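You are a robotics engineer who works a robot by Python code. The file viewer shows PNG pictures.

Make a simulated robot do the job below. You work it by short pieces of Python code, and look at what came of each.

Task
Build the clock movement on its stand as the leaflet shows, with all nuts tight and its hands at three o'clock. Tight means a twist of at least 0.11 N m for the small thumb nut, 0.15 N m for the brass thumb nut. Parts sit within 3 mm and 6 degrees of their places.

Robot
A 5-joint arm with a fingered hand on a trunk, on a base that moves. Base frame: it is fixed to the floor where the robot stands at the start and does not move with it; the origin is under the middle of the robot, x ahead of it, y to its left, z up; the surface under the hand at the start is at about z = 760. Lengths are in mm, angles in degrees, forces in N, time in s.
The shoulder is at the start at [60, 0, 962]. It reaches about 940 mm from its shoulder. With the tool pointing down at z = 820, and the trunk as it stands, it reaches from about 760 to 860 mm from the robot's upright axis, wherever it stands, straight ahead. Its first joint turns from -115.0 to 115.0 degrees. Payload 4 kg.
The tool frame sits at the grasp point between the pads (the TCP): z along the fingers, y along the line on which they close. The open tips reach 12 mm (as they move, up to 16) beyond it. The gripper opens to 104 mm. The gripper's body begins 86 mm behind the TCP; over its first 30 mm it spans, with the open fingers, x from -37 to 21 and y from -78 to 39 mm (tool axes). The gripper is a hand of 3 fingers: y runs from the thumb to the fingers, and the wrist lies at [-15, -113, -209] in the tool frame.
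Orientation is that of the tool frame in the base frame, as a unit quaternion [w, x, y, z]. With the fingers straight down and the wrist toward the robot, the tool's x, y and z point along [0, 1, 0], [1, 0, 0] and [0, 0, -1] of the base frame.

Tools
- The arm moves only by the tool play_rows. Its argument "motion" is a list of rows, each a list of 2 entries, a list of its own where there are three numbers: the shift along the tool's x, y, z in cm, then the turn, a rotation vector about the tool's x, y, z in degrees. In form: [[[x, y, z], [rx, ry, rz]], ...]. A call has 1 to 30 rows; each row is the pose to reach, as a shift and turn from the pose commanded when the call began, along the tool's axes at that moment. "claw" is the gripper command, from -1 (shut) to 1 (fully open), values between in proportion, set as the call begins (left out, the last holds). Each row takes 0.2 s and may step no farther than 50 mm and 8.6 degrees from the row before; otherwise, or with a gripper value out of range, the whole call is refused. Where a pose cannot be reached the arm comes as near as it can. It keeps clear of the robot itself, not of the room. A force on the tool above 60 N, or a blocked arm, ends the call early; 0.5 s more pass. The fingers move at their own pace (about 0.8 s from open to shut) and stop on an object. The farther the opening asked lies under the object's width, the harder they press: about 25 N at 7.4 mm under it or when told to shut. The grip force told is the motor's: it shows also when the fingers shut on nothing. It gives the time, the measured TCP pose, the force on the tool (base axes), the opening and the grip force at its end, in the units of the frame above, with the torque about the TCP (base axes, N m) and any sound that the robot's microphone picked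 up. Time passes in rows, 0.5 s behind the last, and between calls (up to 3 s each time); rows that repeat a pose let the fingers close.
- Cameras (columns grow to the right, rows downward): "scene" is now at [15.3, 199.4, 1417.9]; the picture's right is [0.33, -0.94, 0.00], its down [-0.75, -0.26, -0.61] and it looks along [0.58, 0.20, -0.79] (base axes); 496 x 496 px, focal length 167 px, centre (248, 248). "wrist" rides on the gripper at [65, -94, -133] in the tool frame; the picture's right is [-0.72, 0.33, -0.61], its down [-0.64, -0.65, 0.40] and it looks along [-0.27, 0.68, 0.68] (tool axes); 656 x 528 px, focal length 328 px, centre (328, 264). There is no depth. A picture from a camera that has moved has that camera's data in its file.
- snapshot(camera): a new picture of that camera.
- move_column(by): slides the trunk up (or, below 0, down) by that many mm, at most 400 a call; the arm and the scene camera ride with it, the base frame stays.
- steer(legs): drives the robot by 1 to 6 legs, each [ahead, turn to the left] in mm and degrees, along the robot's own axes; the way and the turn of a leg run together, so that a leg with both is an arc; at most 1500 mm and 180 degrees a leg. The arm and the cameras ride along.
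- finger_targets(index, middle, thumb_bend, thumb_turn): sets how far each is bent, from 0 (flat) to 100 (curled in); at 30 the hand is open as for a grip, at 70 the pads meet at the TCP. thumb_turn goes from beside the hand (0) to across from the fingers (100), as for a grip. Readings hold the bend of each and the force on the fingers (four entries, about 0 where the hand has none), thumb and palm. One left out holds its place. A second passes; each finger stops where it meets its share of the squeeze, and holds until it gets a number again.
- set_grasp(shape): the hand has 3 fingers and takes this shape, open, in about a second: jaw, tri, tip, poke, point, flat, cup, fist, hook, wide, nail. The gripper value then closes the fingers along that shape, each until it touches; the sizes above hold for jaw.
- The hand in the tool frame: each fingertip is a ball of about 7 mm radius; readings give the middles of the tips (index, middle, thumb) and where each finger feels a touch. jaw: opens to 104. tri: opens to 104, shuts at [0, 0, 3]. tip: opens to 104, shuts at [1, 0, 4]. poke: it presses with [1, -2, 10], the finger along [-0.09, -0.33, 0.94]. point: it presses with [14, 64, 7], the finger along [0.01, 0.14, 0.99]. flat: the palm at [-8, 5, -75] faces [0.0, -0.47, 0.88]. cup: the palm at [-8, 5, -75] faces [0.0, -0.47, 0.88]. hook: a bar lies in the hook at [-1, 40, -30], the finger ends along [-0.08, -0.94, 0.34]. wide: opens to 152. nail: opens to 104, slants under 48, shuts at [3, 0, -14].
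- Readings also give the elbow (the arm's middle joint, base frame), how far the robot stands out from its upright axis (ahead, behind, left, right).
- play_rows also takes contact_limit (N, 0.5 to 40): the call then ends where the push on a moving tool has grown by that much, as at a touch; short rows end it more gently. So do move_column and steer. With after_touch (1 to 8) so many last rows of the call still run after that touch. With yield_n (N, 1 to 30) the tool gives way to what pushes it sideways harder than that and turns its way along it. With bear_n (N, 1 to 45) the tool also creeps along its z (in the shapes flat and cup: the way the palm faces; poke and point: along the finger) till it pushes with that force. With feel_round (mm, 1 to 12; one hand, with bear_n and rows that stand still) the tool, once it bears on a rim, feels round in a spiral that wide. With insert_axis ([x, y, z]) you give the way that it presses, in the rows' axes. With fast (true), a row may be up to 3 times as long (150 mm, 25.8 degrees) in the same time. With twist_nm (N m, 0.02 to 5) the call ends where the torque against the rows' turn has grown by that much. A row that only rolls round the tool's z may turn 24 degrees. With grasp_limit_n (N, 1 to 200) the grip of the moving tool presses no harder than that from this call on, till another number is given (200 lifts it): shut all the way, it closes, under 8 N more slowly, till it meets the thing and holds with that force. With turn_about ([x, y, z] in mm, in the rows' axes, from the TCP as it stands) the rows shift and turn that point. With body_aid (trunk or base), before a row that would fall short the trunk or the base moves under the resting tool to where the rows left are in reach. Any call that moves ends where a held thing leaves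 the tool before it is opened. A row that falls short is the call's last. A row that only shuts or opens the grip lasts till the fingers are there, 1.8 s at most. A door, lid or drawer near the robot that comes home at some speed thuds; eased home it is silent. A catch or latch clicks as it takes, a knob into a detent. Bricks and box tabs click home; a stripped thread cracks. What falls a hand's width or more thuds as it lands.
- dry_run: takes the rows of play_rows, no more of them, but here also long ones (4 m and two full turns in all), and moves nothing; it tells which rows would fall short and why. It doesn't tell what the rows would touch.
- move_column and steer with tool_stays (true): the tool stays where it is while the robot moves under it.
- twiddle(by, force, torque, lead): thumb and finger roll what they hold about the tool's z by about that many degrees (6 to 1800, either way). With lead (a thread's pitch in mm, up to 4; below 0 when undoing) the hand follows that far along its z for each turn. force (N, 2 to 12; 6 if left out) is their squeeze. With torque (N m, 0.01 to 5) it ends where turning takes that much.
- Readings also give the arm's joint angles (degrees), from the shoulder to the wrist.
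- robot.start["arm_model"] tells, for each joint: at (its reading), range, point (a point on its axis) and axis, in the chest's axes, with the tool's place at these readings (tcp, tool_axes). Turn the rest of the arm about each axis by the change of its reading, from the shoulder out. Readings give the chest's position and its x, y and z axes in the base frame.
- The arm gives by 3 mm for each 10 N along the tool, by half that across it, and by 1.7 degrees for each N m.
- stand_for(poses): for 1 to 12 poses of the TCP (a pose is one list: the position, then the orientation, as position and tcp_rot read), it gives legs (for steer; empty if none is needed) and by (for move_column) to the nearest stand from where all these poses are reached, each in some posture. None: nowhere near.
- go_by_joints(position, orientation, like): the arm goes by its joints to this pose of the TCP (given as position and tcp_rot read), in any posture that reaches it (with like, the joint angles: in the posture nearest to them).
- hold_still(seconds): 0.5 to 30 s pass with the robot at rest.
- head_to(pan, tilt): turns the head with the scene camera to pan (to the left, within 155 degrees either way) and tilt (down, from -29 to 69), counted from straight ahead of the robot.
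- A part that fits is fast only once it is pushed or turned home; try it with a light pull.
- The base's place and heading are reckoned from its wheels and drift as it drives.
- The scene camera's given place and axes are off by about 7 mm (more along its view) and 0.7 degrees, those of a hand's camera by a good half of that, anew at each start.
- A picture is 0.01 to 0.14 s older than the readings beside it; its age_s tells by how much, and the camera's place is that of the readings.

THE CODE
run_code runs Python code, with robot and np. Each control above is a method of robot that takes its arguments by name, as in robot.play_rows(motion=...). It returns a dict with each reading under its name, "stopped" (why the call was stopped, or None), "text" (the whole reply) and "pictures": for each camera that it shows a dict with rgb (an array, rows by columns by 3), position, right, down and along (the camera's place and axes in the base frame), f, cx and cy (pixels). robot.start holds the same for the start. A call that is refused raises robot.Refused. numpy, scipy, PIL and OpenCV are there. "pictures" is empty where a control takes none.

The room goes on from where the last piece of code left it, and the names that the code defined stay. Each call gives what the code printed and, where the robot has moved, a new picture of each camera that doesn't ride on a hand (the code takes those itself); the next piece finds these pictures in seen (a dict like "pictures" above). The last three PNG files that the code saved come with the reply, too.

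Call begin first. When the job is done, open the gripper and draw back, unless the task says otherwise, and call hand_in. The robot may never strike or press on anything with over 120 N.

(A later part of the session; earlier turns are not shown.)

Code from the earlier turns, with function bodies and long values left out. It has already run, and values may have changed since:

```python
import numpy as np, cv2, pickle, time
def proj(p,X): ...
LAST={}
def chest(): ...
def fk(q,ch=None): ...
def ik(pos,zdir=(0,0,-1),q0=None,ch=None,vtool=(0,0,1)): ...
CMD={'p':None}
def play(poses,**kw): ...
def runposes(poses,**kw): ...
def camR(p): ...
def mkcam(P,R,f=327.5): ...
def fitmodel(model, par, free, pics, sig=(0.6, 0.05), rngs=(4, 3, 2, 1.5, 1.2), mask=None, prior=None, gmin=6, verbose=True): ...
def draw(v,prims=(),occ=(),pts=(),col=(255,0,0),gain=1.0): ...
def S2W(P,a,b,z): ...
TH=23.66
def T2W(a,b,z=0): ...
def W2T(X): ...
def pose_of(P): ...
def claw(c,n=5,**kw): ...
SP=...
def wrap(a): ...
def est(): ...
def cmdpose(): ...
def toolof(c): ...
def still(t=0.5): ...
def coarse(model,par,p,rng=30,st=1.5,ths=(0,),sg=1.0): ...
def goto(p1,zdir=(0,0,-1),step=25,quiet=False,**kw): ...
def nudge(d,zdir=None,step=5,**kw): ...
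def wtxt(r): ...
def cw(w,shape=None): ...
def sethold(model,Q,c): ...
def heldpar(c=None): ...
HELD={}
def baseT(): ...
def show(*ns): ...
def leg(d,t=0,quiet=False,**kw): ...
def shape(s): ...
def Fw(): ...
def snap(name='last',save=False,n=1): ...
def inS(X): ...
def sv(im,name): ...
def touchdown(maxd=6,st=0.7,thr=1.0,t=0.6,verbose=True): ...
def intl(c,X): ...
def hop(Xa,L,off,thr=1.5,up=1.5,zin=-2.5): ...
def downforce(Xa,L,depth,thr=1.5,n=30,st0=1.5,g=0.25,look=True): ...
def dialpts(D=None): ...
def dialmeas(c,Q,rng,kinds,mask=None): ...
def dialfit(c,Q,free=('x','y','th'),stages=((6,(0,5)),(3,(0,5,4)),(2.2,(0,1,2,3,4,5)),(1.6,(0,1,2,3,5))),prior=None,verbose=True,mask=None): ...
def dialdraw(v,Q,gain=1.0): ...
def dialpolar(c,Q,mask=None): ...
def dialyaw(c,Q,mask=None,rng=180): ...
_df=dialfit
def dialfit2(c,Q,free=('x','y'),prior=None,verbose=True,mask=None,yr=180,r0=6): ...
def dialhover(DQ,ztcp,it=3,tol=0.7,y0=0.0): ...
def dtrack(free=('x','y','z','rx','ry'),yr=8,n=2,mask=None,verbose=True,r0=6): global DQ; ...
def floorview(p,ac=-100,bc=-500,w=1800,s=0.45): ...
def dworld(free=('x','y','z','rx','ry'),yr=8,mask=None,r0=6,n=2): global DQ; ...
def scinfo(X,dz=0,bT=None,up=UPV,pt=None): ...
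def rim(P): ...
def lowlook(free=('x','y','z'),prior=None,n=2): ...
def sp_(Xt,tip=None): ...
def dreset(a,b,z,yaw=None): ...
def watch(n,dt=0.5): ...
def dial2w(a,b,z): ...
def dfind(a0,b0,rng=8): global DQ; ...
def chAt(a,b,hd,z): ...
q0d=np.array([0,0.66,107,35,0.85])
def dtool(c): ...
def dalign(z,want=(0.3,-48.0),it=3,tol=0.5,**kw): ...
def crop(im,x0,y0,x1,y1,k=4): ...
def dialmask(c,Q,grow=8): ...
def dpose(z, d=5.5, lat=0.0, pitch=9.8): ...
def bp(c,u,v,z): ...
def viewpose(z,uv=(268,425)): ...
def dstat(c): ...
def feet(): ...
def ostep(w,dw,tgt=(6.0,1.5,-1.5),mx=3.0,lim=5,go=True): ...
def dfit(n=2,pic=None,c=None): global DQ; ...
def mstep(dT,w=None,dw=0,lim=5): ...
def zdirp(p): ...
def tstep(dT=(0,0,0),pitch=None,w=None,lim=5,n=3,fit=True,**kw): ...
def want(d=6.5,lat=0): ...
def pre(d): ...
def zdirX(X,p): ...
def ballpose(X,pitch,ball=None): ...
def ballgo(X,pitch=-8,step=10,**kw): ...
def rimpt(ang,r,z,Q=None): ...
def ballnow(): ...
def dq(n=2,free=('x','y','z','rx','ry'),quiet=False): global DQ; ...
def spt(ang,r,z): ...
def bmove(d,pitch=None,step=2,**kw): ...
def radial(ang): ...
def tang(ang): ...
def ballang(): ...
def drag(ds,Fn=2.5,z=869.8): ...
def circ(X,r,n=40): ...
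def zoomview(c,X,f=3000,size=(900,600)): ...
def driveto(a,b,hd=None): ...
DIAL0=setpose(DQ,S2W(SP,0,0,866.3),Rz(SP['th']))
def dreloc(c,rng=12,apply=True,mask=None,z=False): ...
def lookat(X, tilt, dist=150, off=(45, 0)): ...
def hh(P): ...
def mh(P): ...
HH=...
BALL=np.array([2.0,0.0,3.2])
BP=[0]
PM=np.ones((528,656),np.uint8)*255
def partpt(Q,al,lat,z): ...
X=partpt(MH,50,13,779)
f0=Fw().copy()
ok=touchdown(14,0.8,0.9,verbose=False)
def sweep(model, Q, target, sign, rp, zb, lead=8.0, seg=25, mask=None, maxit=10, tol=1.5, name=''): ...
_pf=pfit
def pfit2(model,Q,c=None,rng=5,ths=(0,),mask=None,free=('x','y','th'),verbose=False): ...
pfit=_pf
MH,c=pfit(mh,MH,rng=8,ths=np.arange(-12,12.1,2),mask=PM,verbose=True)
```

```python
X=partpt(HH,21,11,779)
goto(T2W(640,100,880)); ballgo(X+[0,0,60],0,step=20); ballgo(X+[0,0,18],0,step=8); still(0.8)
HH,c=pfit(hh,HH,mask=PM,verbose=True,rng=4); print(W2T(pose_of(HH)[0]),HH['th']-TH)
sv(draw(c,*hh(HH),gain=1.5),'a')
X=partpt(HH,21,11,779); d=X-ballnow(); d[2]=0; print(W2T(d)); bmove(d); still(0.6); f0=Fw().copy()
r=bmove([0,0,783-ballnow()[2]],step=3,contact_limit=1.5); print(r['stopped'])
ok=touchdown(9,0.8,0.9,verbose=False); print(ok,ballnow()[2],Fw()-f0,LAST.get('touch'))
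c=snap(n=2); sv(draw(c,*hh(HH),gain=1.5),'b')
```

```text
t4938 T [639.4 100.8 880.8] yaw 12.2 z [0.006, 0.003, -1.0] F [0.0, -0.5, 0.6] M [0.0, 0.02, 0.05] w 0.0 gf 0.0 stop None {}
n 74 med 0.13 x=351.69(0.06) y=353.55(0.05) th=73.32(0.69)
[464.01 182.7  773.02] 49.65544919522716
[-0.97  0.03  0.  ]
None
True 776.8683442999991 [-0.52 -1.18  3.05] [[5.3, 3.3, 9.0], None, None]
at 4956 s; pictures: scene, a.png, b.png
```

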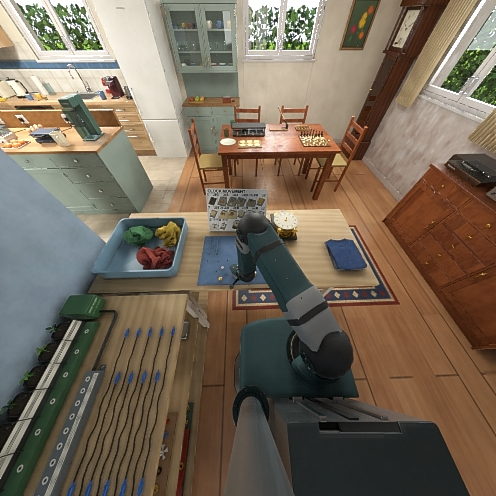

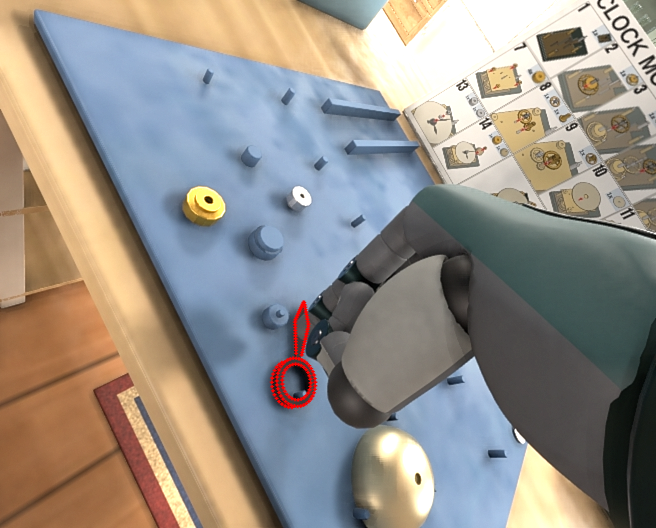

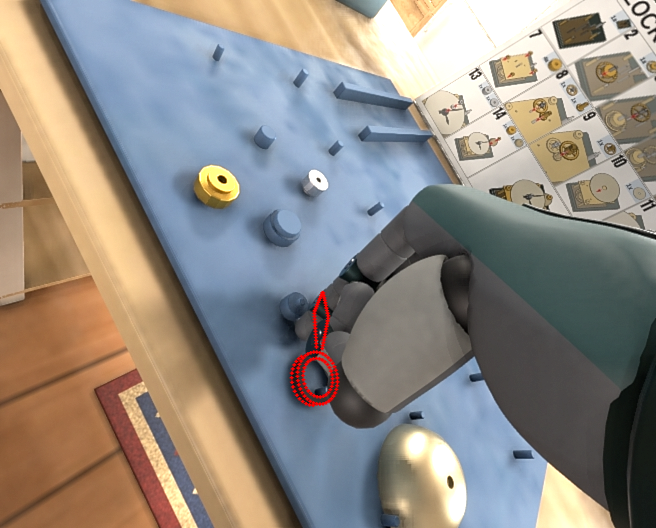

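```python
def arc(o,a1,r1,zb,limit=4):
    b=ballnow()-o; ab=np.degrees(np.arctan2(b[1],b[0])); rb=np.linalg.norm(b[:2]); d=wrap(a1+TH-ab)
    p,Rc=cmdpose(); err=(p+Rc@BALL)-ballnow()
    n=int(np.ceil(abs(np.radians(d))*r1/3))+1; poses=[]
    for k in range(1,n+1):
        a=np.radians(ab+d*k/n); r_=rb+(r1-rb)*k/n
        P,zd,q,e=ballpose(np.array([o[0]+r_*np.cos(a),o[1]+r_*np.sin(a),zb])+err,BP[0]); poses.append((P,fk(q)[1]))
    r=runposes(poses,contact_limit=limit); still(0.5)
    b=ballnow()-o; print('ball ang %.1f r %.1f z %.1f'%(wrap(np.degrees(np.arctan2(b[1],b[0]))-TH),np.linalg.norm(b[:2]),ballnow()[2]),(Fw()-f0).round(1),r['stopped'])
def lookpart(model,Q,th=None,span=16,rng=10,side=(-5,-38),h=55):
    o=pose_of(Q)[0]; bmove([0,0,25],step=8)
    zd=zdirX(o,-90); uu=zd*[1,1,0]; uu/=np.linalg.norm(uu); vv=np.array([-uu[1],uu[0],0])
    goto(o+uu*side[0]+vv*side[1]+[0,0,h],quiet=True); still(0.6)
    if th is not None: Q=dict(Q,th=th+TH)
    Q,c=pfit(model,Q,rng=rng,ths=np.arange(-span,span+0.1,2),mask=PM,verbose=True); print(W2T(pose_of(Q)[0]).round(1),'th %.1f'%wrap(Q['th']-TH))
    sv(draw(zoomview(c,pose_of(Q)[0],f=1000,size=(800,700)),*model(Q),gain=1.5),'a')
    return Q,c
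bmove([0,0,2.0]); still(0.5)
arc(pose_of(HH)[0],26,30,778.5)
HH,c=lookpart(hh,HH,th=8)
```

```text
ball ang 26.9 r 29.7 z 778.3 [-0.1 -0.2 -0.2] None
n 130 med 0.14 x=355.14(0.05) y=353.89(0.06) th=37.29(0.15)
[467.3 181.6 773. ] th 13.6
at 4963 s; pictures: scene, a.png
```

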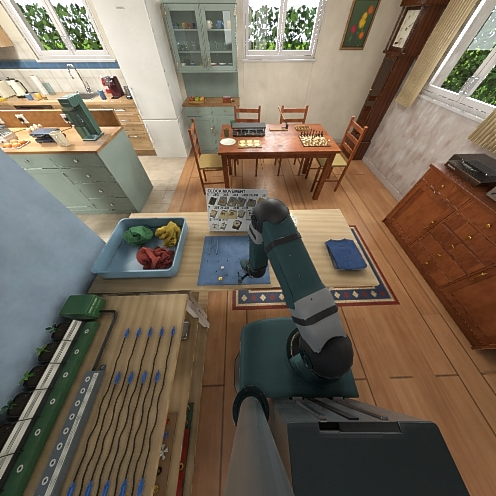

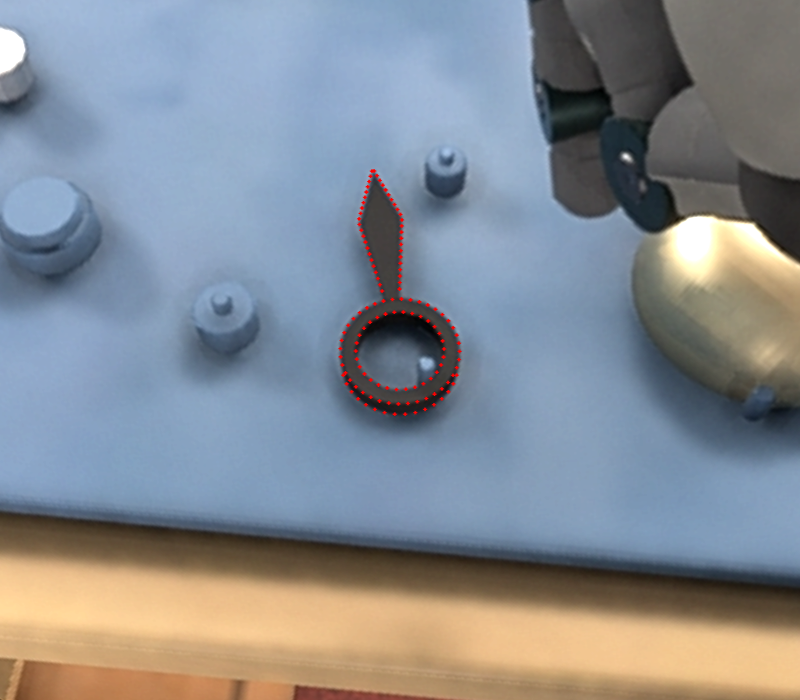

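```python
def downto(X,zb=778.3):
    ballgo(X*[1,1,0]+[0,0,zb+30],BP[0],step=15); ballgo(X*[1,1,0]+[0,0,zb+12],BP[0],step=8); still(0.6)
    d=X-ballnow(); d[2]=0; bmove(d); still(0.5)
    global f0; f0=Fw().copy()
    r=bmove([0,0,zb+1-ballnow()[2]],step=2,contact_limit=1.5); still(0.5)
    if not r['stopped'] and ballnow()[2]>zb+0.6: bmove([0,0,zb-ballnow()[2]],step=1,contact_limit=1.5); still(0.5)
    print('down',W2T(ballnow()).round(1),(Fw()-f0).round(1),r['stopped'])
o=pose_of(HH)[0]
downto(o+T2W(24*np.cos(np.radians(55)),24*np.sin(np.radians(55)),0),778)
r=bmove(-T2W(np.cos(np.radians(48)),np.sin(np.radians(48)),0)*17,step=2,contact_limit=3); still(0.5); print(r['stopped'],Fw()-f0,W2T(ballnow()))
bmove(T2W(1.5,1.5,0))
X=T2W(-4,-4,0); HH['x']+=X[0]; HH['y']+=X[1]
HH,c=lookpart(hh,HH)
```

```text
down [480.3 201.6 777.7] [ 0.1 -0.9 -0.4] None
None [ 0.05 -0.29 -0.41] [469.49 187.51 778.88]
n 130 med 0.13 x=355.76(0.05) y=342.23(0.05) th=48.03(0.15)
[463.2 170.7 773. ] th 24.4
at 4977 s; pictures: scene, a.png
```

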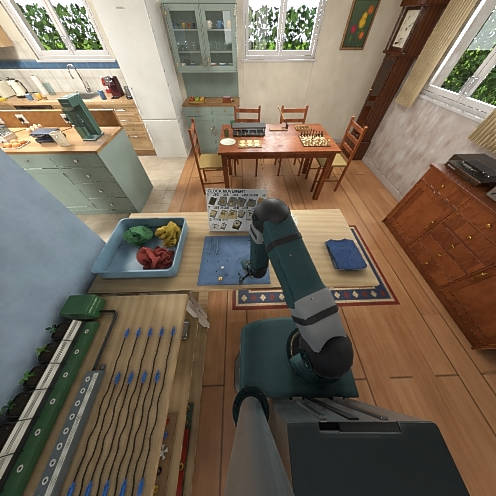

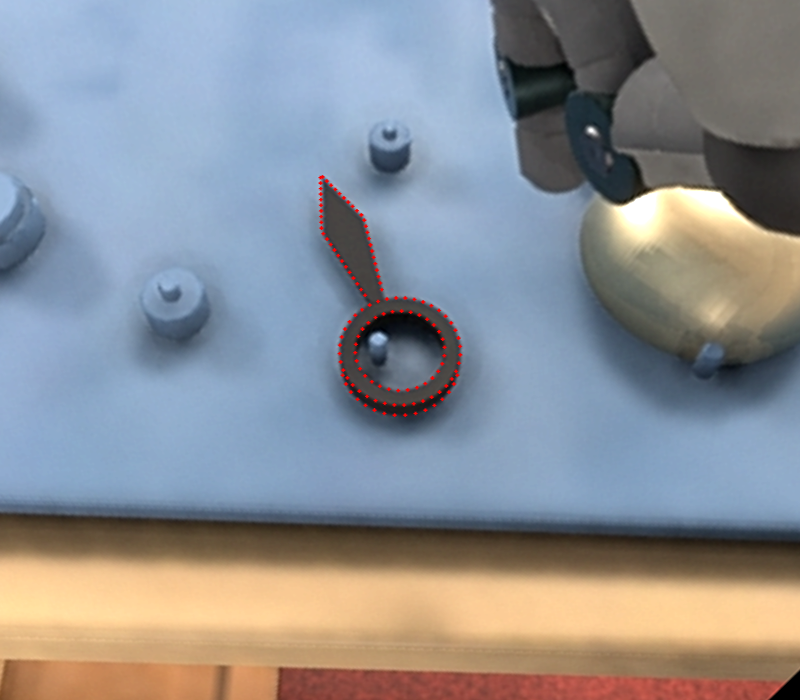

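```python
o=pose_of(HH)[0]
downto(partpt(HH,32,14,778),778.2)
arc(o,-20,30,778.3)
HH,c=lookpart(hh,HH,th=-35,span=30)
```

```text
down [487.7 196.2 778. ] [-0.2  0.2  0.2] None
ball ang -22.1 r 30.0 z 778.2 [0.1 0.1 0.3] None
n 128 med 0.12 x=355.69(0.05) y=348.66(0.05) th=-27.38(0.14)
[465.7 176.6 773. ] th -51.0
at 4990 s; pictures: scene, a.png
```

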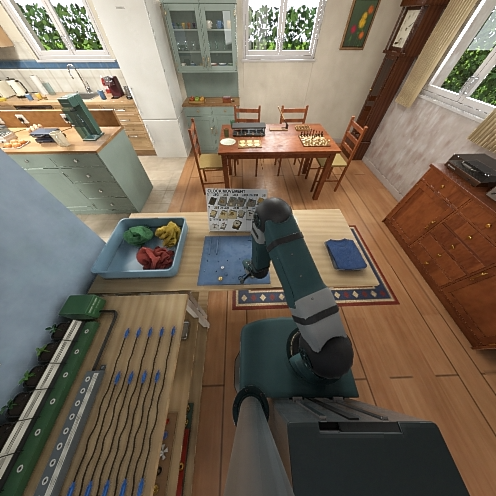

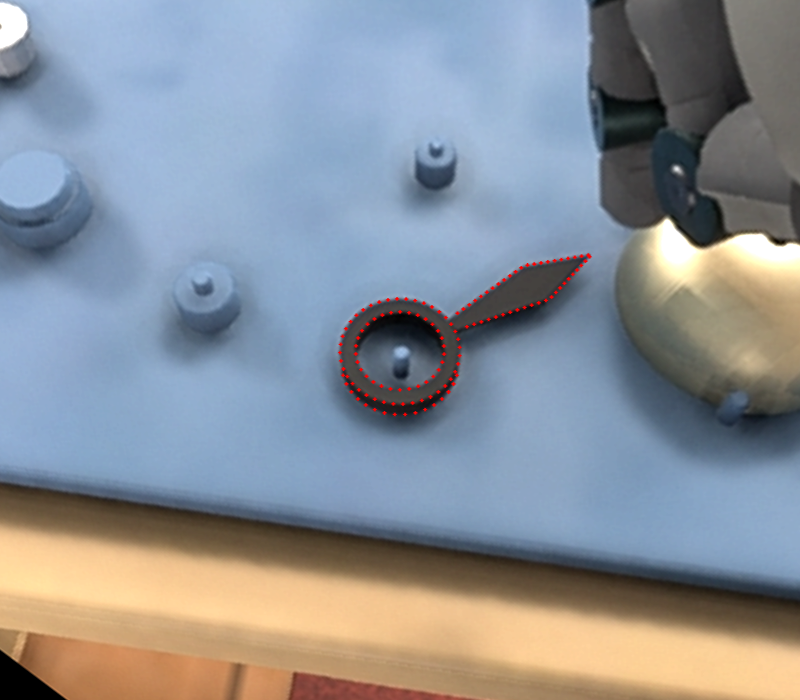

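```python
NP=np.array([2.0,-0.4,-9.0])   # ring top centre in the nail grip, first guess
def yawat(X,ch):
    P=X; q=q0d
    for i in range(2):
        q,e=ik(P,ch=ch,q0=q); R=fk(q,ch)[1]; P=X-R@NP
    y=W2T(R[:,1]); return np.degrees(np.arctan2(y[1],y[0])),q,e
b=baseT(); print(b,W2T(chest()[0]))
for d in (0,30,50,70,100,140,180):
    ch=(chest()[0]+T2W(d*np.cos(np.radians(b[2])),d*np.sin(np.radians(b[2])),0),chest()[1])
    y1,q1,e1=yawat(pose_of(HH)[0],ch); y2,q2,e2=yawat(S2W(SP,0,0,873),ch)
    print(d,'pick %.1f place %.1f -> blade %.1f'%(y1,y2,wrap(HH['th']+y2-y1-SP['th'])),q1.round(0),round(e1,1),q2.round(0),round(e2,1))
```

```text
[ -4.36 -39.74  -1.23] [  -5.08  -41.28 1246.5 ]
0 pick 26.0 place -8.7 -> blade -86.3 [-27.  70. 113. -40.   0.] 0.0 [ 7. 98. 12. 31.  0.] 20.3
30 pick 27.7 place -8.7 -> blade -88.1 [-29.  70. 117. -44.   0.] 0.0 [ 8. 91. 27. 25.  0.] 0.0
50 pick 29.1 place -8.9 -> blade -89.6 [-30.  70. 120. -47.   0.] 0.0 [ 8. 83. 43. 17.  0.] 0.0
70 pick 30.5 place -9.1 -> blade -91.3 [-31.  70. 122. -49.   0.] 0.0 [ 8. 78. 53. 12.  0.] 0.0
100 pick 32.9 place -9.4 -> blade -94.0 [-34.  71. 126. -53.   0.] 0.0 [ 8. 73. 65.  5.  0.] 0.0
140 pick 36.5 place -9.9 -> blade -98.1 [-38.  72. 130. -59.   0.] 0.0 [ 9. 67. 78. -2.  0.] 0.0
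180 pick 40.9 place -10.5 -> blade -103.1 [-42.  74. 133. -64.   0.] 0.0 [ 9. 63. 89. -9.  0.] 0.0
at 4990 s; pictures: none, as the robot has not moved
```

```python
nudge([0,0,90],step=20); leg(55)
shape('nail'); claw(cw(37),5,grasp_limit_n=20); still(0.5)
NM=np.ones((528,656),np.uint8)*255
def nailmask(c):
    P,R=toolof(c); m=np.ones((528,656),np.uint8)*255; t=np.array(LAST['fingertips'])
    cv2.fillPoly(m,[np.array([[345,275],[365,235],[400,190],[460,175],[656,220],[656,528],[540,528],[470,390],[400,440],[362,420],[358,340],[342,320]])],0)
    def cap(a,b,r):
        for s in np.linspace(0,1,8):
            X=P+R@(a+(b-a)*s); p=proj(c,X); D=(X-c['position'])@c['along']
            cv2.circle(m,(int(p[0]),int(p[1])),int(r*c['f']/D),0,-1)
    cap(t[0],t[0]+[2,18,-14],8.5); cap(t[2],t[2]+[0,-17,-9],8.5); cap(t[2]+[0,-17,-9],t[2]+[-2,-10,-45],12)
    return m
def nfit(model,Q,rng=4,ths=(0,),free=('x','y','th'),n=2,verbose=False):
    c=snap(n=n); Q,c=pfit(model,Q,c,rng,ths,nailmask(c),free,verbose); return Q,c
X=pose_of(HH)[0]
goto(X+[0,0,50]); still(0.6)
HH,c=nfit(hh,HH,rng=12,ths=(-2,0,2),verbose=True); print(W2T(pose_of(HH)[0]).round(1),'th %.1f'%wrap(HH['th']-TH))
def nalign(model,Q,z,want=None,it=3,tol=0.6,**kw):
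    want=NP[:2] if want is None else np.array(want)
    for i in range(it+1):
        Q,c=nfit(model,Q,rng=3); t=intl(c,pose_of(Q)[0]); print('  in tool',t.round(1),'th %.1f'%wrap(Q['th']-TH),'med %.2f'%fitmodel.med)
        d=toolof(c)[1]@np.r_[t[:2]-want,t[2]-z]
        if i==it or (np.linalg.norm(d[:2])<tol and abs(d[2])<1.2): break
        r=nudge(d*([0.8,0.8,1] if np.linalg.norm(d[:2])<3 else 1),step=8,**kw); still(0.6)
    return Q,c
HH,c=nalign(hh,HH,4)
im=draw(c,*hh(HH),gain=1.5); im[c['mask']==0]//=2; sv(crop(im,220,220,440,440,4),'a'); print(LAST['fingertips'])
```

```text
leg 55 0 -> [ 50.8 -40.3  -0.9] moved 55.1 0.3 dt 1.4 None
t4999 T [466.3 173.8 821.9] yaw 29.3 z [0.004, -0.0, -1.0] F [0.5, 0.1, -1.0] M [-0.01, 0.0, 0.02] w 36.4 gf 0.2 stop None {}
n 93 med 0.10 x=355.89(0.06) y=349.15(0.06) th=-26.89(0.51)
[466.1 177.  773. ] th -50.5
  in tool [ 2.1  1.2 49. ] th -50.3 med 0.10
  in tool [ 0.8 -2.4  6.5] th -51.0 med 0.10
  in tool [1.4 0.  3.2] th -51.0 med 0.11
  in tool [1.4 0.1 3.2] th -51.1 med 0.10
[[1.9, 25.3, -14.4], [-9.6, -4.2, -46.6], [1.8, -26.0, -14.5]]
at 5004 s; pictures: scene, a.png
```

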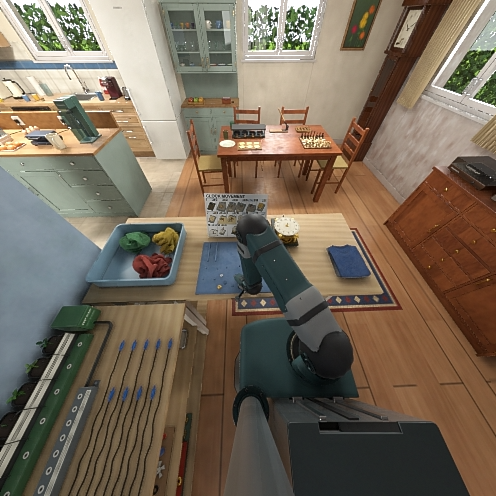

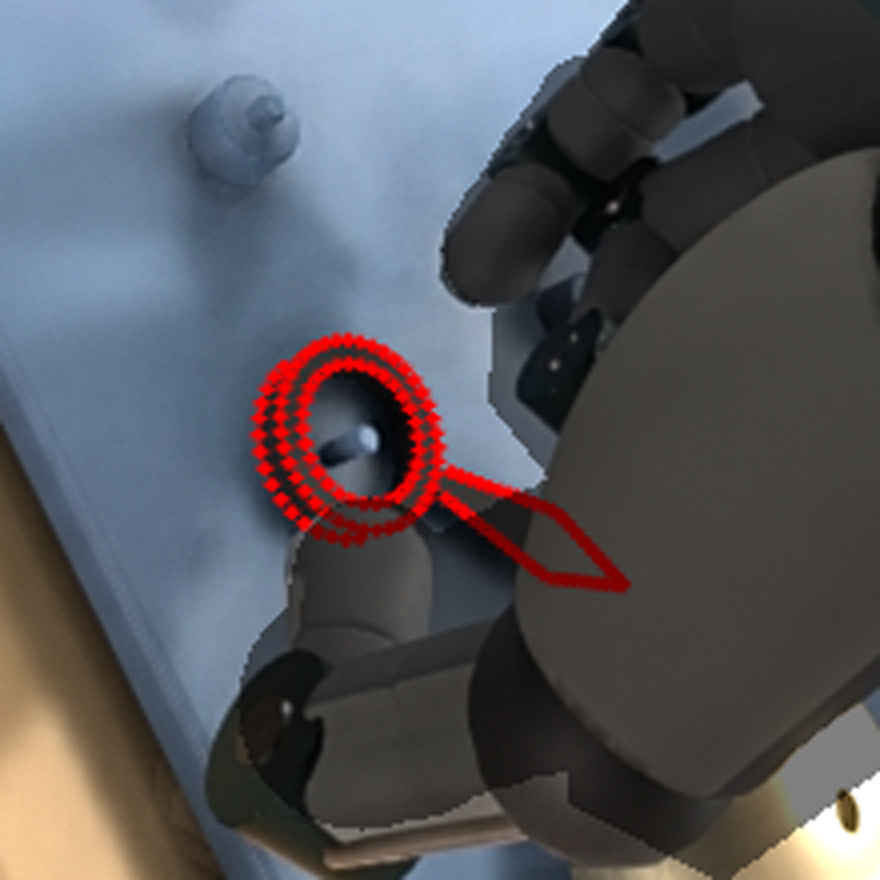

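```python
def nailpick(model,Q,drop0=9,force=5,lift=16,bear=2.5):
    global f0
    f0=Fw().copy()
    r=nudge([0,0,-drop0],step=3,contact_limit=2); still(0.5); print(r['stopped'])
    ok=touchdown(9,0.8,0.9,verbose=False)
    Q,c=nfit(model,Q,rng=2); t=intl(c,pose_of(Q)[0]); print('touch',ok,'TCP z %.1f'%est()[0][2],(Fw()-f0).round(1),LAST.get('touch'),'in tool',t.round(1))
    return Q,c
HH,c=nailpick(hh,HH)
im=draw(c,gain=1.5); sv(crop(im,240,240,420,420,5),'a')
```

```text
None
touch True TCP z 763.1 [-0.3 -1.3  3. ] [[5.3, 22.3, -5.6], None, None] in tool [  2.1  -0.1 -10.1]
at 5013 s; pictures: scene, a.png
```

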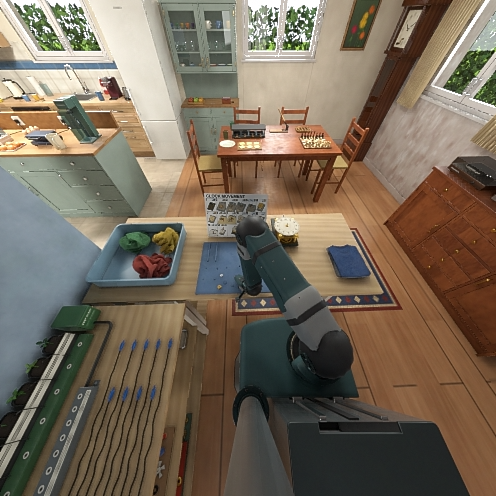

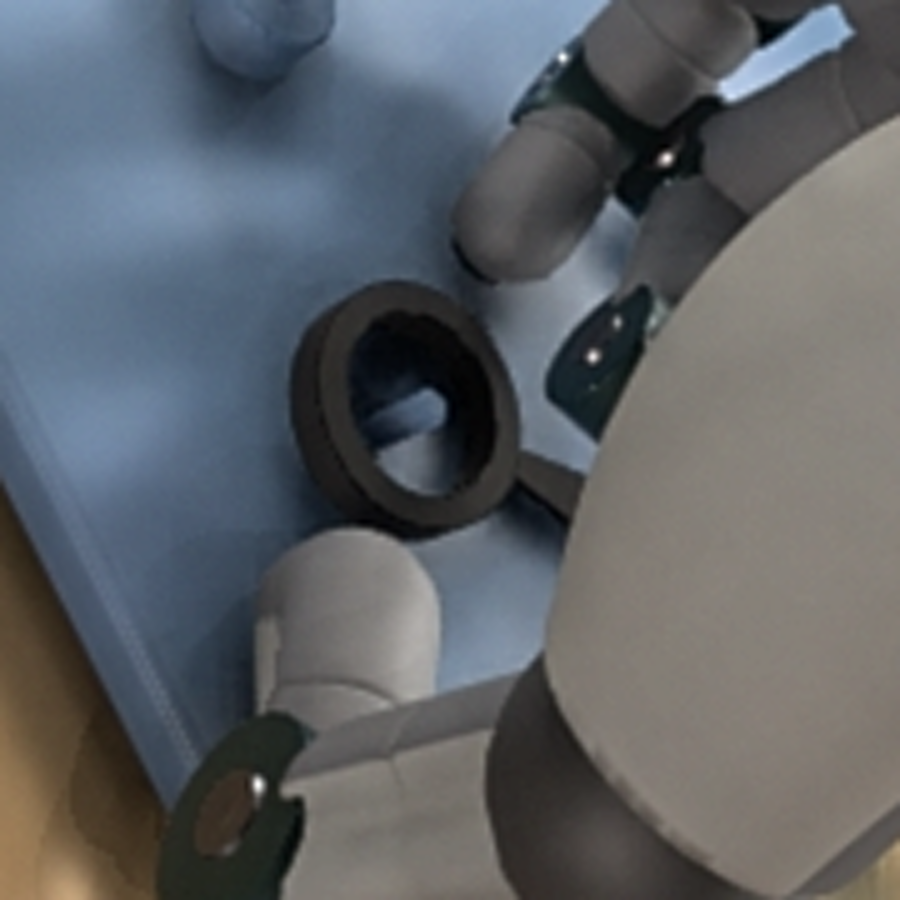

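```python
def nailclose(model,Q,force=5,lift=16,bear=3):
    r=play([cmdpose()]*10,claw=-1,grasp_limit_n=force,bear_n=bear); CMD['p']=None
    print(wtxt(r),r['stopped']); still(0.5)
    Q,c=nfit(model,Q,rng=3,free=('x','y','th','rx','ry')); print('closed: in tool',intl(c,pose_of(Q)[0]).round(1),'tilt',Q['rx'],Q['ry'],LAST.get('touch'),(Fw()-f0).round(1))
    sethold(model,Q,c); c0=c
    nudge([0,0,lift/2],step=4); nudge([0,0,lift/2],step=8); still(0.8); print(wtxt(LAST))
    Q,c=hfit(); return Q,c,c0
def hfit(free=('x','y','th','rx','ry'),n=2,rngs=(3,2,1.5,1.2),verbose=True,c=None):
    c=snap(n=n) if c is None else c
    c2=dict(c,mask=nailmask(c))
    Q,_=fitmodel(HELD['model'],heldpar(c),list(free),[c2],sig=None,rngs=rngs,gmin=3,prior=dict(x=2,y=2,z=0.6,rx=4,ry=4,th=5),verbose=False)
    sethold(HELD['model'],Q,c)
    if verbose: print('   held',HELD['o'].round(2),'N',HELD['R'][:,2].round(3),'th %.1f'%wrap(Q['th']-SP['th']),'med %.2f'%fitmodel.med,'n',sum(len(a[1]) for a in fitmodel.data))
    return Q,c
HH,c,c0=nailclose(hh,HH)
sv(np.hstack([crop(draw(c0,gain=1.5),240,240,420,420,4),crop(draw(c,*hh(HH),gain=1.5),240,240,420,420,4)]),'a')
```

```text
['ft_force: [0.1, 0.2, 4.4]', 'mean force: [-0.25, -0.39, 3.28]', 'moment: [0.01, -0.03, -0.04]', 'grip_width: 19.2', 'grip_force: 4.9', 'shape: nail', 'bend: [72.0, 99.0, 50.0, 100.0]', 'finger forces: [6.3, 0.0, 0.1, 0.1, 6.9, 0.0]', 'fingertips: [[3.4, 15.7, -13.7], [-9.5, -3.6, -56.6], [2.8, -19.3, -14.5]]', 'touch: [[3.7, 12.4, -10.2], -, [-0.2, -13.1, -9.4]]'] None
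closed: in tool [  2.6  -0.3 -10.2] tilt 0.3047857167616743 0.3474401320563878 [[3.9, 12.7, -10.3], None, [-0.6, -12.7, -9.2]] [-0.9 -0.4  2.7]
['ft_force: [-0.9, -0.8, 0.9]', 'mean force: [-0.05, 0.06, -0.17]', 'moment: [-0.03, 0.01, 0.01]', 'grip_width: 18.6', 'grip_force: 4.9', 'shape: nail', 'bend: [72.0, 99.0, 50.0, 100.0]', 'finger forces: [4.7, 0.0, 0.1, 0.0, 4.5, 0.0]', 'fingertips: [[2.3, 16.1, -12.9], [-9.5, -3.6, -56.6], [1.8, -18.1, -14.7]]', 'touch: [[1.5, 11.4, -8.0], -, [-1.0, -13.4, -8.5]]']
   held [  3.8   -1.42 -10.2 ] N [ 0.05  0.07 -1.  ] th -51.9 med 0.18 n 53
at 5018 s; pictures: scene, a.png
```

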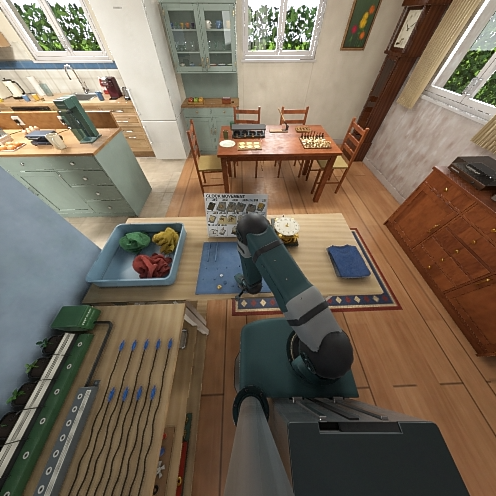

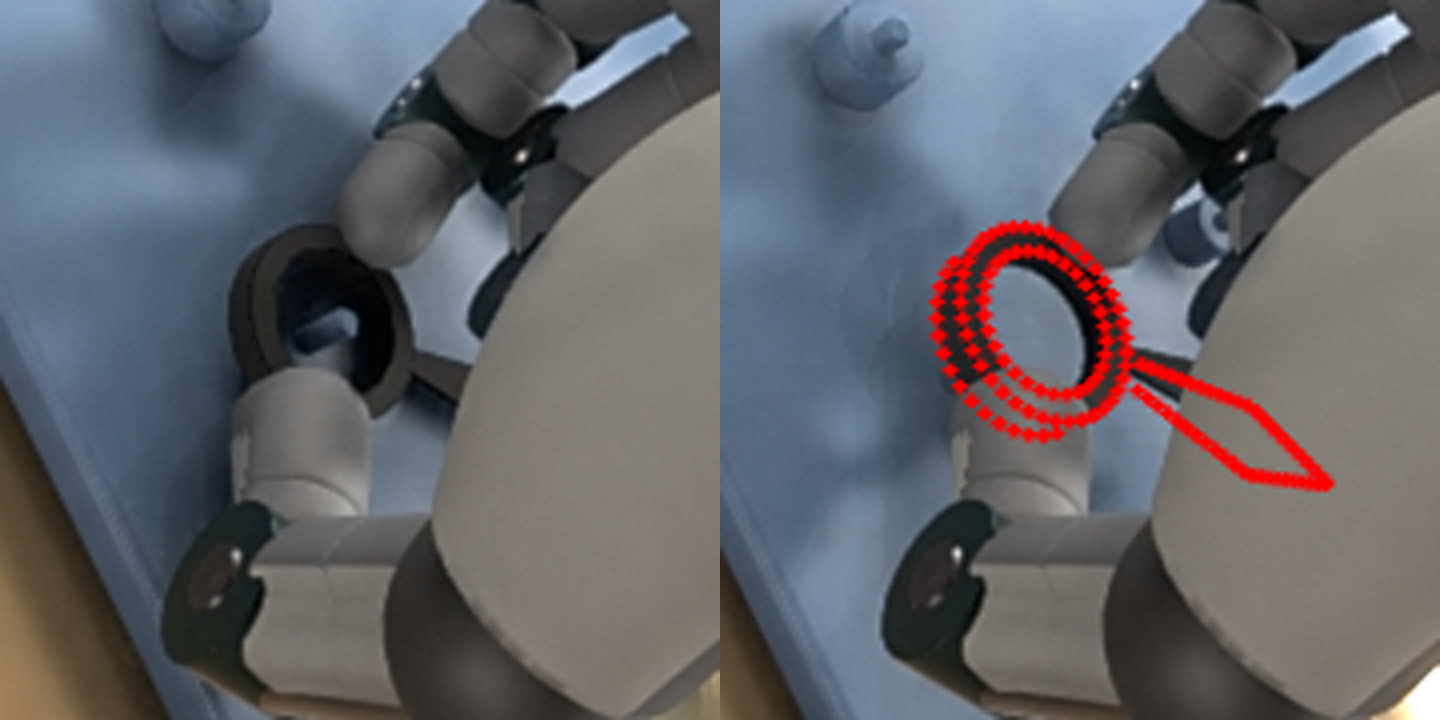

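```python
CAMP=[None]
def hh2(P):
    pr,oc=hh(P); o,R=pose_of(P); W=lambda a,b,z: o+R@np.array([a,b,z],float)
    d=R.T@(o-CAMP[0]); a0=np.arctan2(d[1],d[0])
    A=a0+np.radians(np.linspace(-62,62,13))
    for k in range(12):
        m=(A[k]+A[k+1])/2; t=np.array([-np.sin(m),np.cos(m)]); p=P['rb']*np.array([np.cos(m),np.sin(m)])
        pr.append(('seg',W(*(p-0.3*t),-P['h']),W(*(p+0.3*t),-P['h']),1))
    return pr,oc
HELD['model']=hh2
_hfit=hfit
def hfit(free=('x','y','th','rx','ry'),n=2,rngs=(3,2,1.5,1.2),verbose=True,c=None):
    c=snap(n=n) if c is None else c
    CAMP[0]=c['position']
    return _hfit(free,n,rngs,verbose,c)
def heldgo(X,step=20,**kw):
    P=X; q=None
    for i in range(2):
        q,e=ik(P,q0=q); P=X-fk(q)[1]@HELD['o']
    return goto(P,step=step,quiet=True,**kw)
nudge([0,0,130],step=15)
heldgo(S2W(SP,-40,0,930)); heldgo(S2W(SP,-50,10,900),step=8); still(0.8)
c=snap(n=3); m=nailmask(c); p=proj(c,pose_of(heldpar(c))[0]); cv2.circle(m,(int(p[0]),int(p[1])),32,0,-1)
Q=dreloc(c,rng=12,mask=m)
for i in range(2): HH,c=hfit(free=('x','y','z','th','rx','ry'),c=c)
sv(dialdraw(c,DIAL0),'a'); sv(np.hstack([crop(draw(c),270,270,390,390,6),draw(dict(c,rgb=crop(c['rgb'],270,270,390,390,6),f=c['f']*6,cx=(c['cx']-270)*6,cy=(c['cy']-270)*6),*hh2(HH))]),'b')
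```

```text
dial [ 860.8 -142.4  866.3] yaw 0.04 N [0. 0.] n 141 / 146 med 0.10
shift [ 0.9 -2.1  0. ] -0.04
   held [  4.12  -1.64 -10.01] N [ 0.06  0.04 -1.  ] th -90.3 med 0.18 n 62
   held [ 4.06 -1.53 -9.86] N [ 0.06  0.04 -1.  ] th -90.3 med 0.17 n 62
at 5028 s; pictures: scene, a.png, b.png
```

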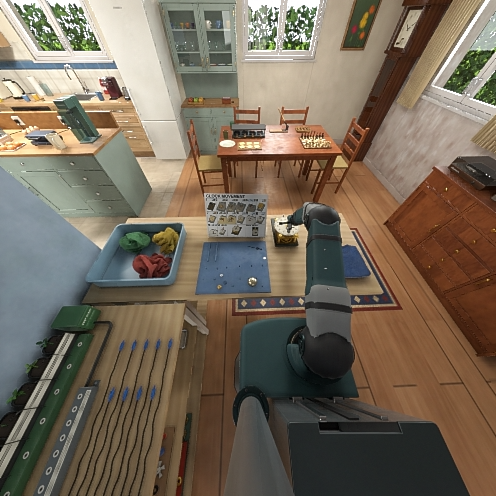

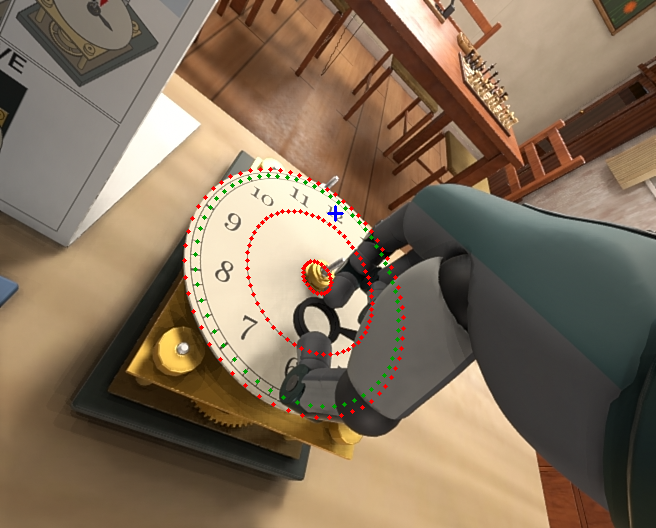

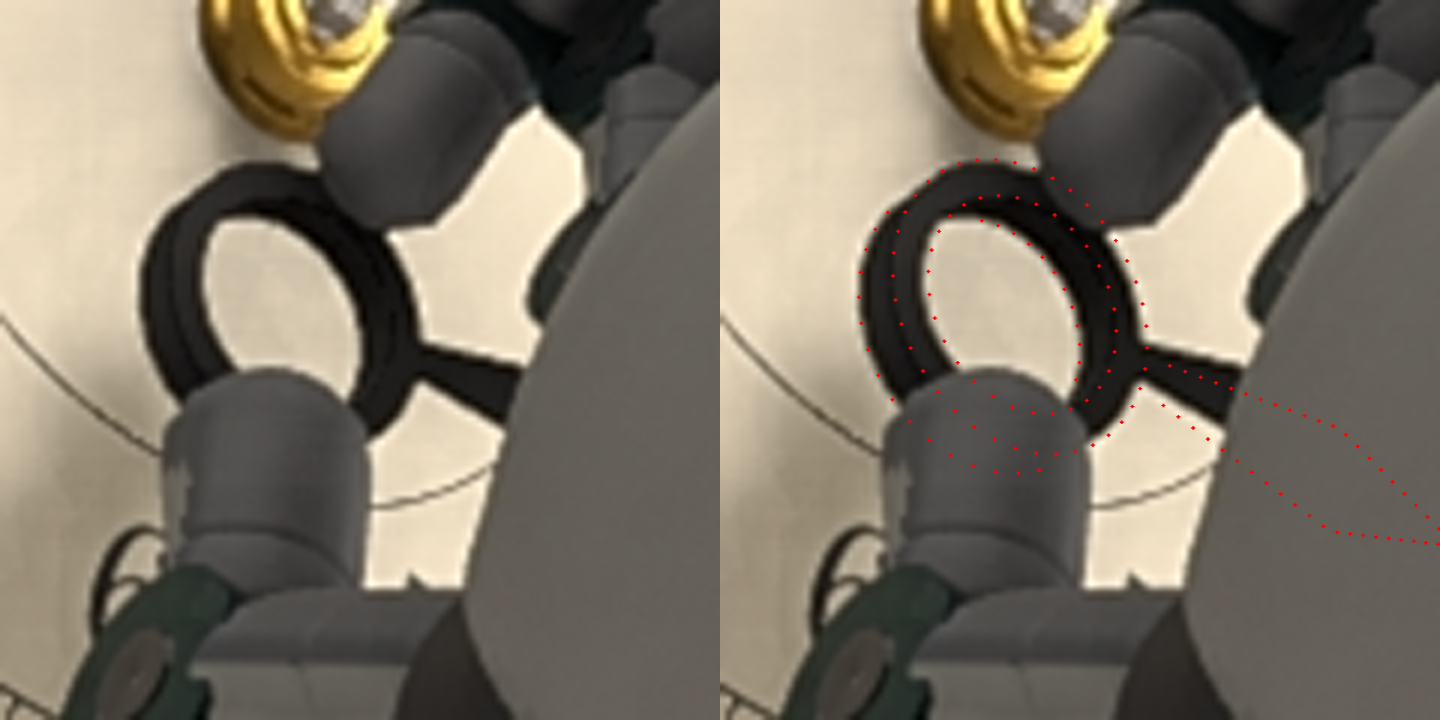

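```python
_nm=nailmask
def nailmask(c):
    P,R=toolof(c); m=np.ones((528,656),np.uint8)*255; t=np.array(LAST['fingertips'])
    cv2.fillPoly(m,[np.array([[352,290],[365,235],[400,190],[460,175],[656,220],[656,528],[540,528],[470,390],[400,440],[362,420],[343,370],[350,340],[356,322]])],0)
    def cap(a,b,r):
        for s in np.linspace(0,1,8):
            X=P+R@(a+(b-a)*s); p=proj(c,X); D=(X-c['position'])@c['along']
            cv2.circle(m,(int(p[0]),int(p[1])),int(r*c['f']/D),0,-1)
    cap(t[0],t[0]+[2,18,-14],8.0); cap(t[2]+[0,1,0],t[2]+[0,-17,-9],8.0); cap(t[2]+[0,-17,-9],t[2]+[-2,-10,-45],12)
    return m
Qh=heldpar(c); Qh['th']+=4; sethold(hh2,Qh,c)
for i in range(2): HH,c=hfit(free=('x','y','z','th','rx','ry'),c=c)
def zoomdraw(c,prims,x0=270,y0=270,w=120,k=6,gain=1.0):
    return draw(dict(c,rgb=crop(c['rgb'],x0,y0,x0+w,y0+w,k),f=c['f']*k,cx=(c['cx']-x0)*k,cy=(c['cy']-y0)*k),*prims,gain=gain)
sv(zoomdraw(c,hh2(HH)),'a')
def levelpose(X):
    P=X; q=None; vt=-HELD['R'][:,2]
    for i in range(3):
        q,e=ik(P,(0,0,-1),q0=q,vtool=vt); R=fk(q)[1]; P=X-R@HELD['o']
    x=(R@HELD['R'])[:,0]
    return P,R[:,2],q,wrap(np.degrees(np.arctan2(x[1],x[0]))-SP['th'])
print(levelpose(S2W(SP,0,0,880)))
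```

```text
held [ 4.01 -1.36 -9.65] N [ 0.07  0.04 -1.  ] th -86.3 med 0.16 n 62
   held [ 3.93 -1.22 -9.46] N [ 0.07  0.04 -1.  ] th -86.3 med 0.18 n 62
(array([849.47, 210.44, 870.35]), array([ 0.03,  0.07, -1.  ]), array([ 8.16, 79.35, 50.67, 10.53,  6.07]), np.float64(-91.25894603959975))
at 5028 s; pictures: a.png
```

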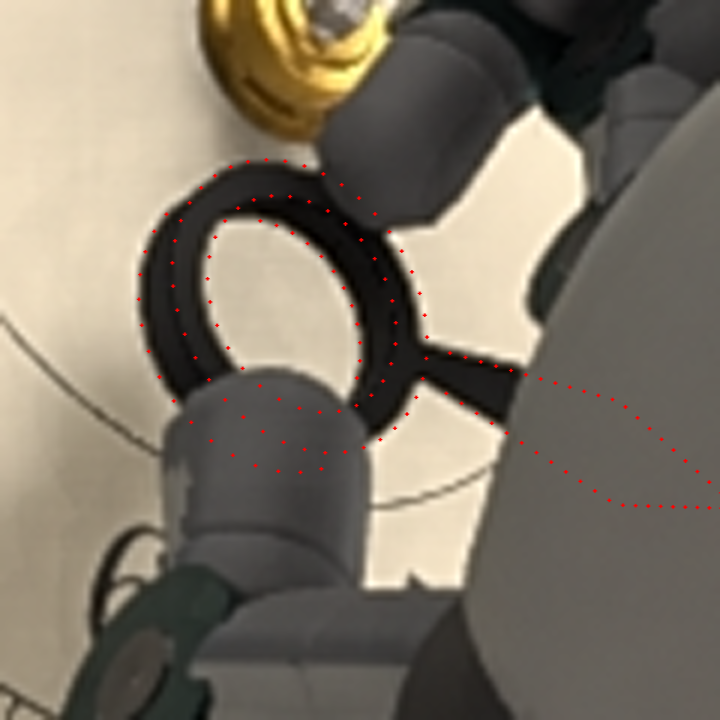

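```python
def levelgo(X,step=10,**kw):
    P,zd,q,yw=levelpose(X); return goto(P,zd,step=step,quiet=True,**kw)
def pipe(P):
    o,R=pose_of(P); W=lambda a,b,z: o+R@np.array([a,b,z],float)
    return [('circ',W(0,0,0),P['r'],30,R),('circ',W(0,0,0),P['rb'],20,R),('cyl',W(0,0,-6.5),W(0,0,-1),P['r2'],6),('cyl',W(0,0,6),W(0,0,17),2.1,8)],[]
def dloc(c,rad=34,extra=None):
    m=nailmask(c)
    if HELD.get('on',True):
        p=proj(c,pose_of(heldpar(c))[0]); cv2.circle(m,(int(p[0]),int(p[1])),rad,0,-1)
    Q=_df(c,DIAL0,free=('x','y','z'),stages=((4,(0,)),(2.2,(0,1,2,4)),(1.6,(0,1,2))),verbose=False,mask=m)
    d=np.array([DIAL0[k]-Q[k] for k in 'xyz']); c.update(mkcam(c['position']+d,camR(c))); dloc.d=d; dloc.n=dialfit.n
    return c
levelgo(S2W(SP,-30,-35,897)); still(0.8)
c=dloc(snap(n=4)); print(dloc.d,dloc.n)
X=S2W(SP,0,0,874.7); PIPE=dict(x=X[0],y=X[1],z=874.7,rx=0,ry=0,th=0,r=9.0,r2=9.25,rb=6.4)
PIPE,_=fitmodel(pipe,PIPE,['x','y','r','r2','rb'],[dict(c,mask=nailmask(c))],sig=None,rngs=(2,1.5,1.2),gmin=4)
print(inS(pose_of(PIPE)[0]))
p=proj(c,X).astype(int); sv(zoomdraw(c,pipe(PIPE),p[0]-40,p[1]-45,80,10),'a')
HH,c=hfit(free=('x','y','z','th','rx','ry'),c=c)
```

```text
[-0.4   0.64 -0.36] 143
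n 76 med 0.40 x=846.90(0.10) y=213.81(0.06) r=8.85(0.08) r2=8.92(0.10) rb=6.43(0.11)
[ -0.25   0.54 874.7 ]
   held [ 3.87 -1.1  -9.23] N [ 0.07  0.03 -1.  ] th -94.3 med 0.18 n 61
at 5030 s; pictures: scene, a.png
```

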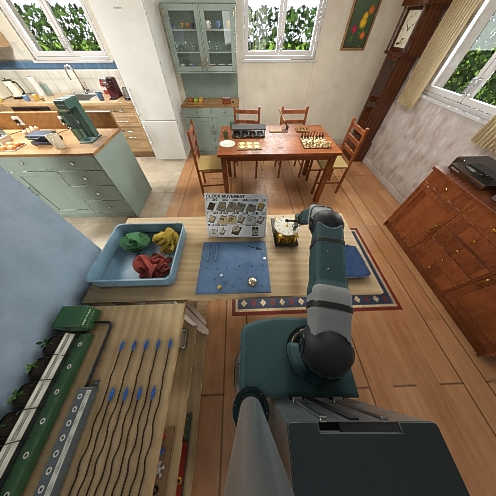

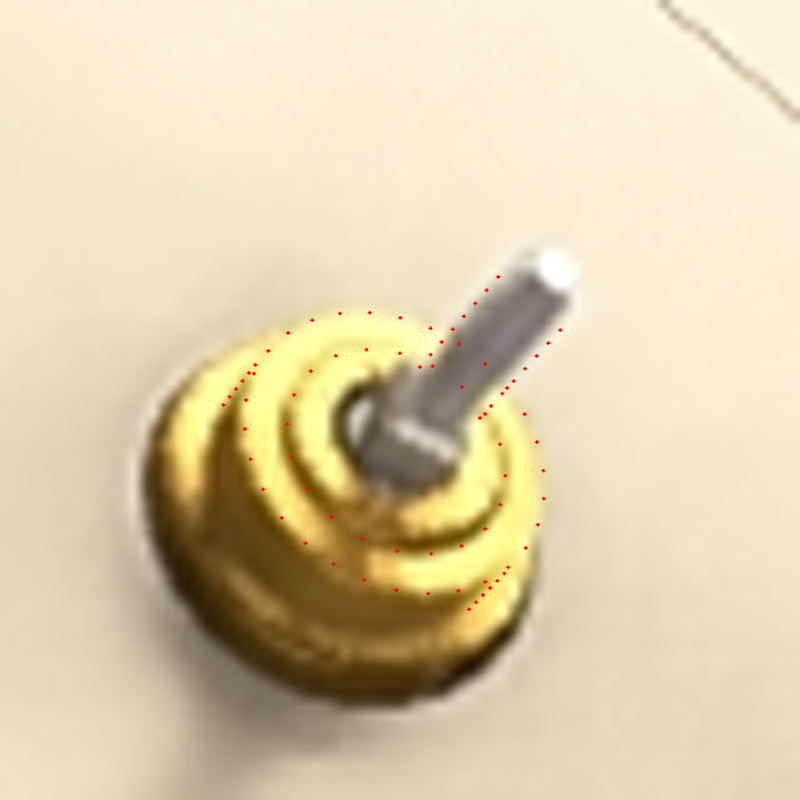

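```python
XP=pose_of(PIPE)[0]
def hlook(Xa,L,free=('x','y','th','rx','ry')):
    c=dloc(snap(n=2)); Q,c=hfit(free=free,c=c,verbose=False); o,R=pose_of(Q); e=o-R[:,2]*L-Xa
    print(' off',W2T(e).round(2),'tilt',np.degrees(W2T(R[:,2])[:2]).round(1),'th %.1f'%wrap(Q['th']-SP['th']),'held',HELD['o'].round(1),'F',(Fw()-f0).round(1),'med %.2f'%fitmodel.med,dloc.n)
    return c,Q,e
nudge([0,0,18],step=8); levelgo(XP+[0,0,38],step=8); still(0.6); f0=Fw().copy()
c,HH,e=hlook(XP,5.2)
r=nudge(-e+[0,0,14],step=4,contact_limit=2); still(0.6); c,HH,e=hlook(XP,5.2)
r=nudge(-e*[0.8,0.8,1]+[0,0,4],step=3,contact_limit=2); still(0.6); f0=Fw().copy(); c,HH,e=hlook(XP,5.2)
def hlower(Xa,L,zend,thr=0.9,n=20,st=0.9,tol=0.35):
    c,Q,e=hlook(Xa,L)
    for i in range(n):
        F=Fw()-f0
        if F[2]>thr or e[2]<zend or np.linalg.norm(F[:2])>3: break
        lat=np.linalg.norm(e[:2])
        dz=st if (lat<tol or e[2]>2.5 or e[2]<-1) else 0
        nudge(np.r_[-0.6*e[:2]*(e[2]>-1.5),-dz],step=2); still(0.6); c,Q,e=hlook(Xa,L)
    return c,Q,e
c,HH,e=hlower(XP,5.2,-7.5,n=24)
sv(zoomdraw(c,hh2(HH)),'a')
```

```text
off [-0.19  0.06 31.99] tilt [-0.1  0.2] th -91.5 held [ 3.9 -1.1 -9.2] F [0. 0. 0.] med 0.17 129
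 off [ 0.59 -0.75 13.69] tilt [-0.4  0.2] th -91.5 held [ 3.9 -1.2 -9.2] F [ 0.4 -0.2  0.1] med 0.17 127
 off [0.77 0.52 3.99] tilt [ 0.6 -0.1] th -91.5 held [ 4.  -1.2 -9.2] F [0. 0. 0.] med 0.27 122
 off [0.76 0.52 3.99] tilt [ 0.7 -0.1] th -91.5 held [ 4.  -1.2 -9.2] F [0. 0. 0.] med 0.27 122
 off [-0.23  0.62  2.94] tilt [ 1.4 -0.4] th -91.4 held [ 4.  -1.3 -9.2] F [ 0.1  0.3 -0.5] med 0.24 122
 off [-0.12 -0.34  1.71] tilt [ 1.2 -0.1] th -91.5 held [ 4.  -1.2 -9.2] F [-0.2  0.5 -0.2] med 0.32 123
 off [ 1.01 -0.36  2.53] tilt [0.5 0.3] th -91.5 held [ 4.  -1.2 -9.2] F [-0.1  0.7 -0.5] med 0.24 122
 off [0.03 0.74 1.41] tilt [ 0.2 -0.3] th -91.5 held [ 4.  -1.3 -9.2] F [-0.4  0.1 -0.2] med 0.27 122
 off [-0.75 -0.62  1.21] tilt [0.4 0.3] th -91.5 held [ 4.  -1.2 -9.2] F [ 0.1  0.3 -0.3] med 0.25 122
 off [-0.2  -0.11  0.81] tilt [-0.1 -0.1] th -91.5 held [ 4.  -1.3 -9.2] F [ 0.1  0.4 -0.2] med 0.27 122
 off [-0.07 -0.18 -0.35] tilt [0.4 0.6] th -91.5 held [ 4.  -1.2 -9.2] F [ 0.3  0.1 -0.4] med 0.18 123
 off [-1.19  1.12 -1.49] tilt [ 2.  -0.6] th -91.5 held [ 4.1 -1.3 -9.2] F [-0.2  0.1 -0.2] med 0.26 122
 off [-0.2   0.31 -2.01] tilt [ 1.8 -0.4] th -91.5 held [ 4.1 -1.4 -9.2] F [-0.1  0.5 -0.3] med 0.25 122
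 off [-0.18  0.33 -2.16] tilt [ 2.1 -0.2] th -91.5 held [ 4.1 -1.4 -9.2] F [ 0.1  0.5 -0.4] med 0.29 122
 off [-0.14 -0.59 -2.27] tilt [ 2.4 -0.6] th -91.6 held [ 4.1 -1.3 -9.2] F [-0.6  0.8 -0. ] med 0.30 122
 off [-0.   -0.47 -3.45] tilt [ 1.9 -0.8] th -91.5 held [ 4.1 -1.3 -9.2] F [-0.1  0.6 -0.3] med 0.29 122
 off [ 0.01 -0.42 -4.83] tilt [ 1.1 -0.9] th -91.5 held [ 4.1 -1.5 -9.2] F [-0.   0.4 -0.4] med 0.23 121
 off [ 0.49 -0.34 -5.24] tilt [ 2.8 -1.1] th -91.5 held [ 3.9 -1.7 -9.2] F [-0.7  0.2  0.1] med 0.35 121
 off [ 0.31 -0.24 -5.75] tilt [-1.3 -1.7] th -91.5 held [ 4.  -1.3 -9.2] F [-0.3  0.4  0.7] med 0.25 120
 off [ 0.38 -0.3  -5.88] tilt [-1.2 -1.7] th -91.5 held [ 4.  -1.3 -9.2] F [0.1 0.4 1.9] med 0.23 121
at 5054 s; pictures: scene, a.png
```

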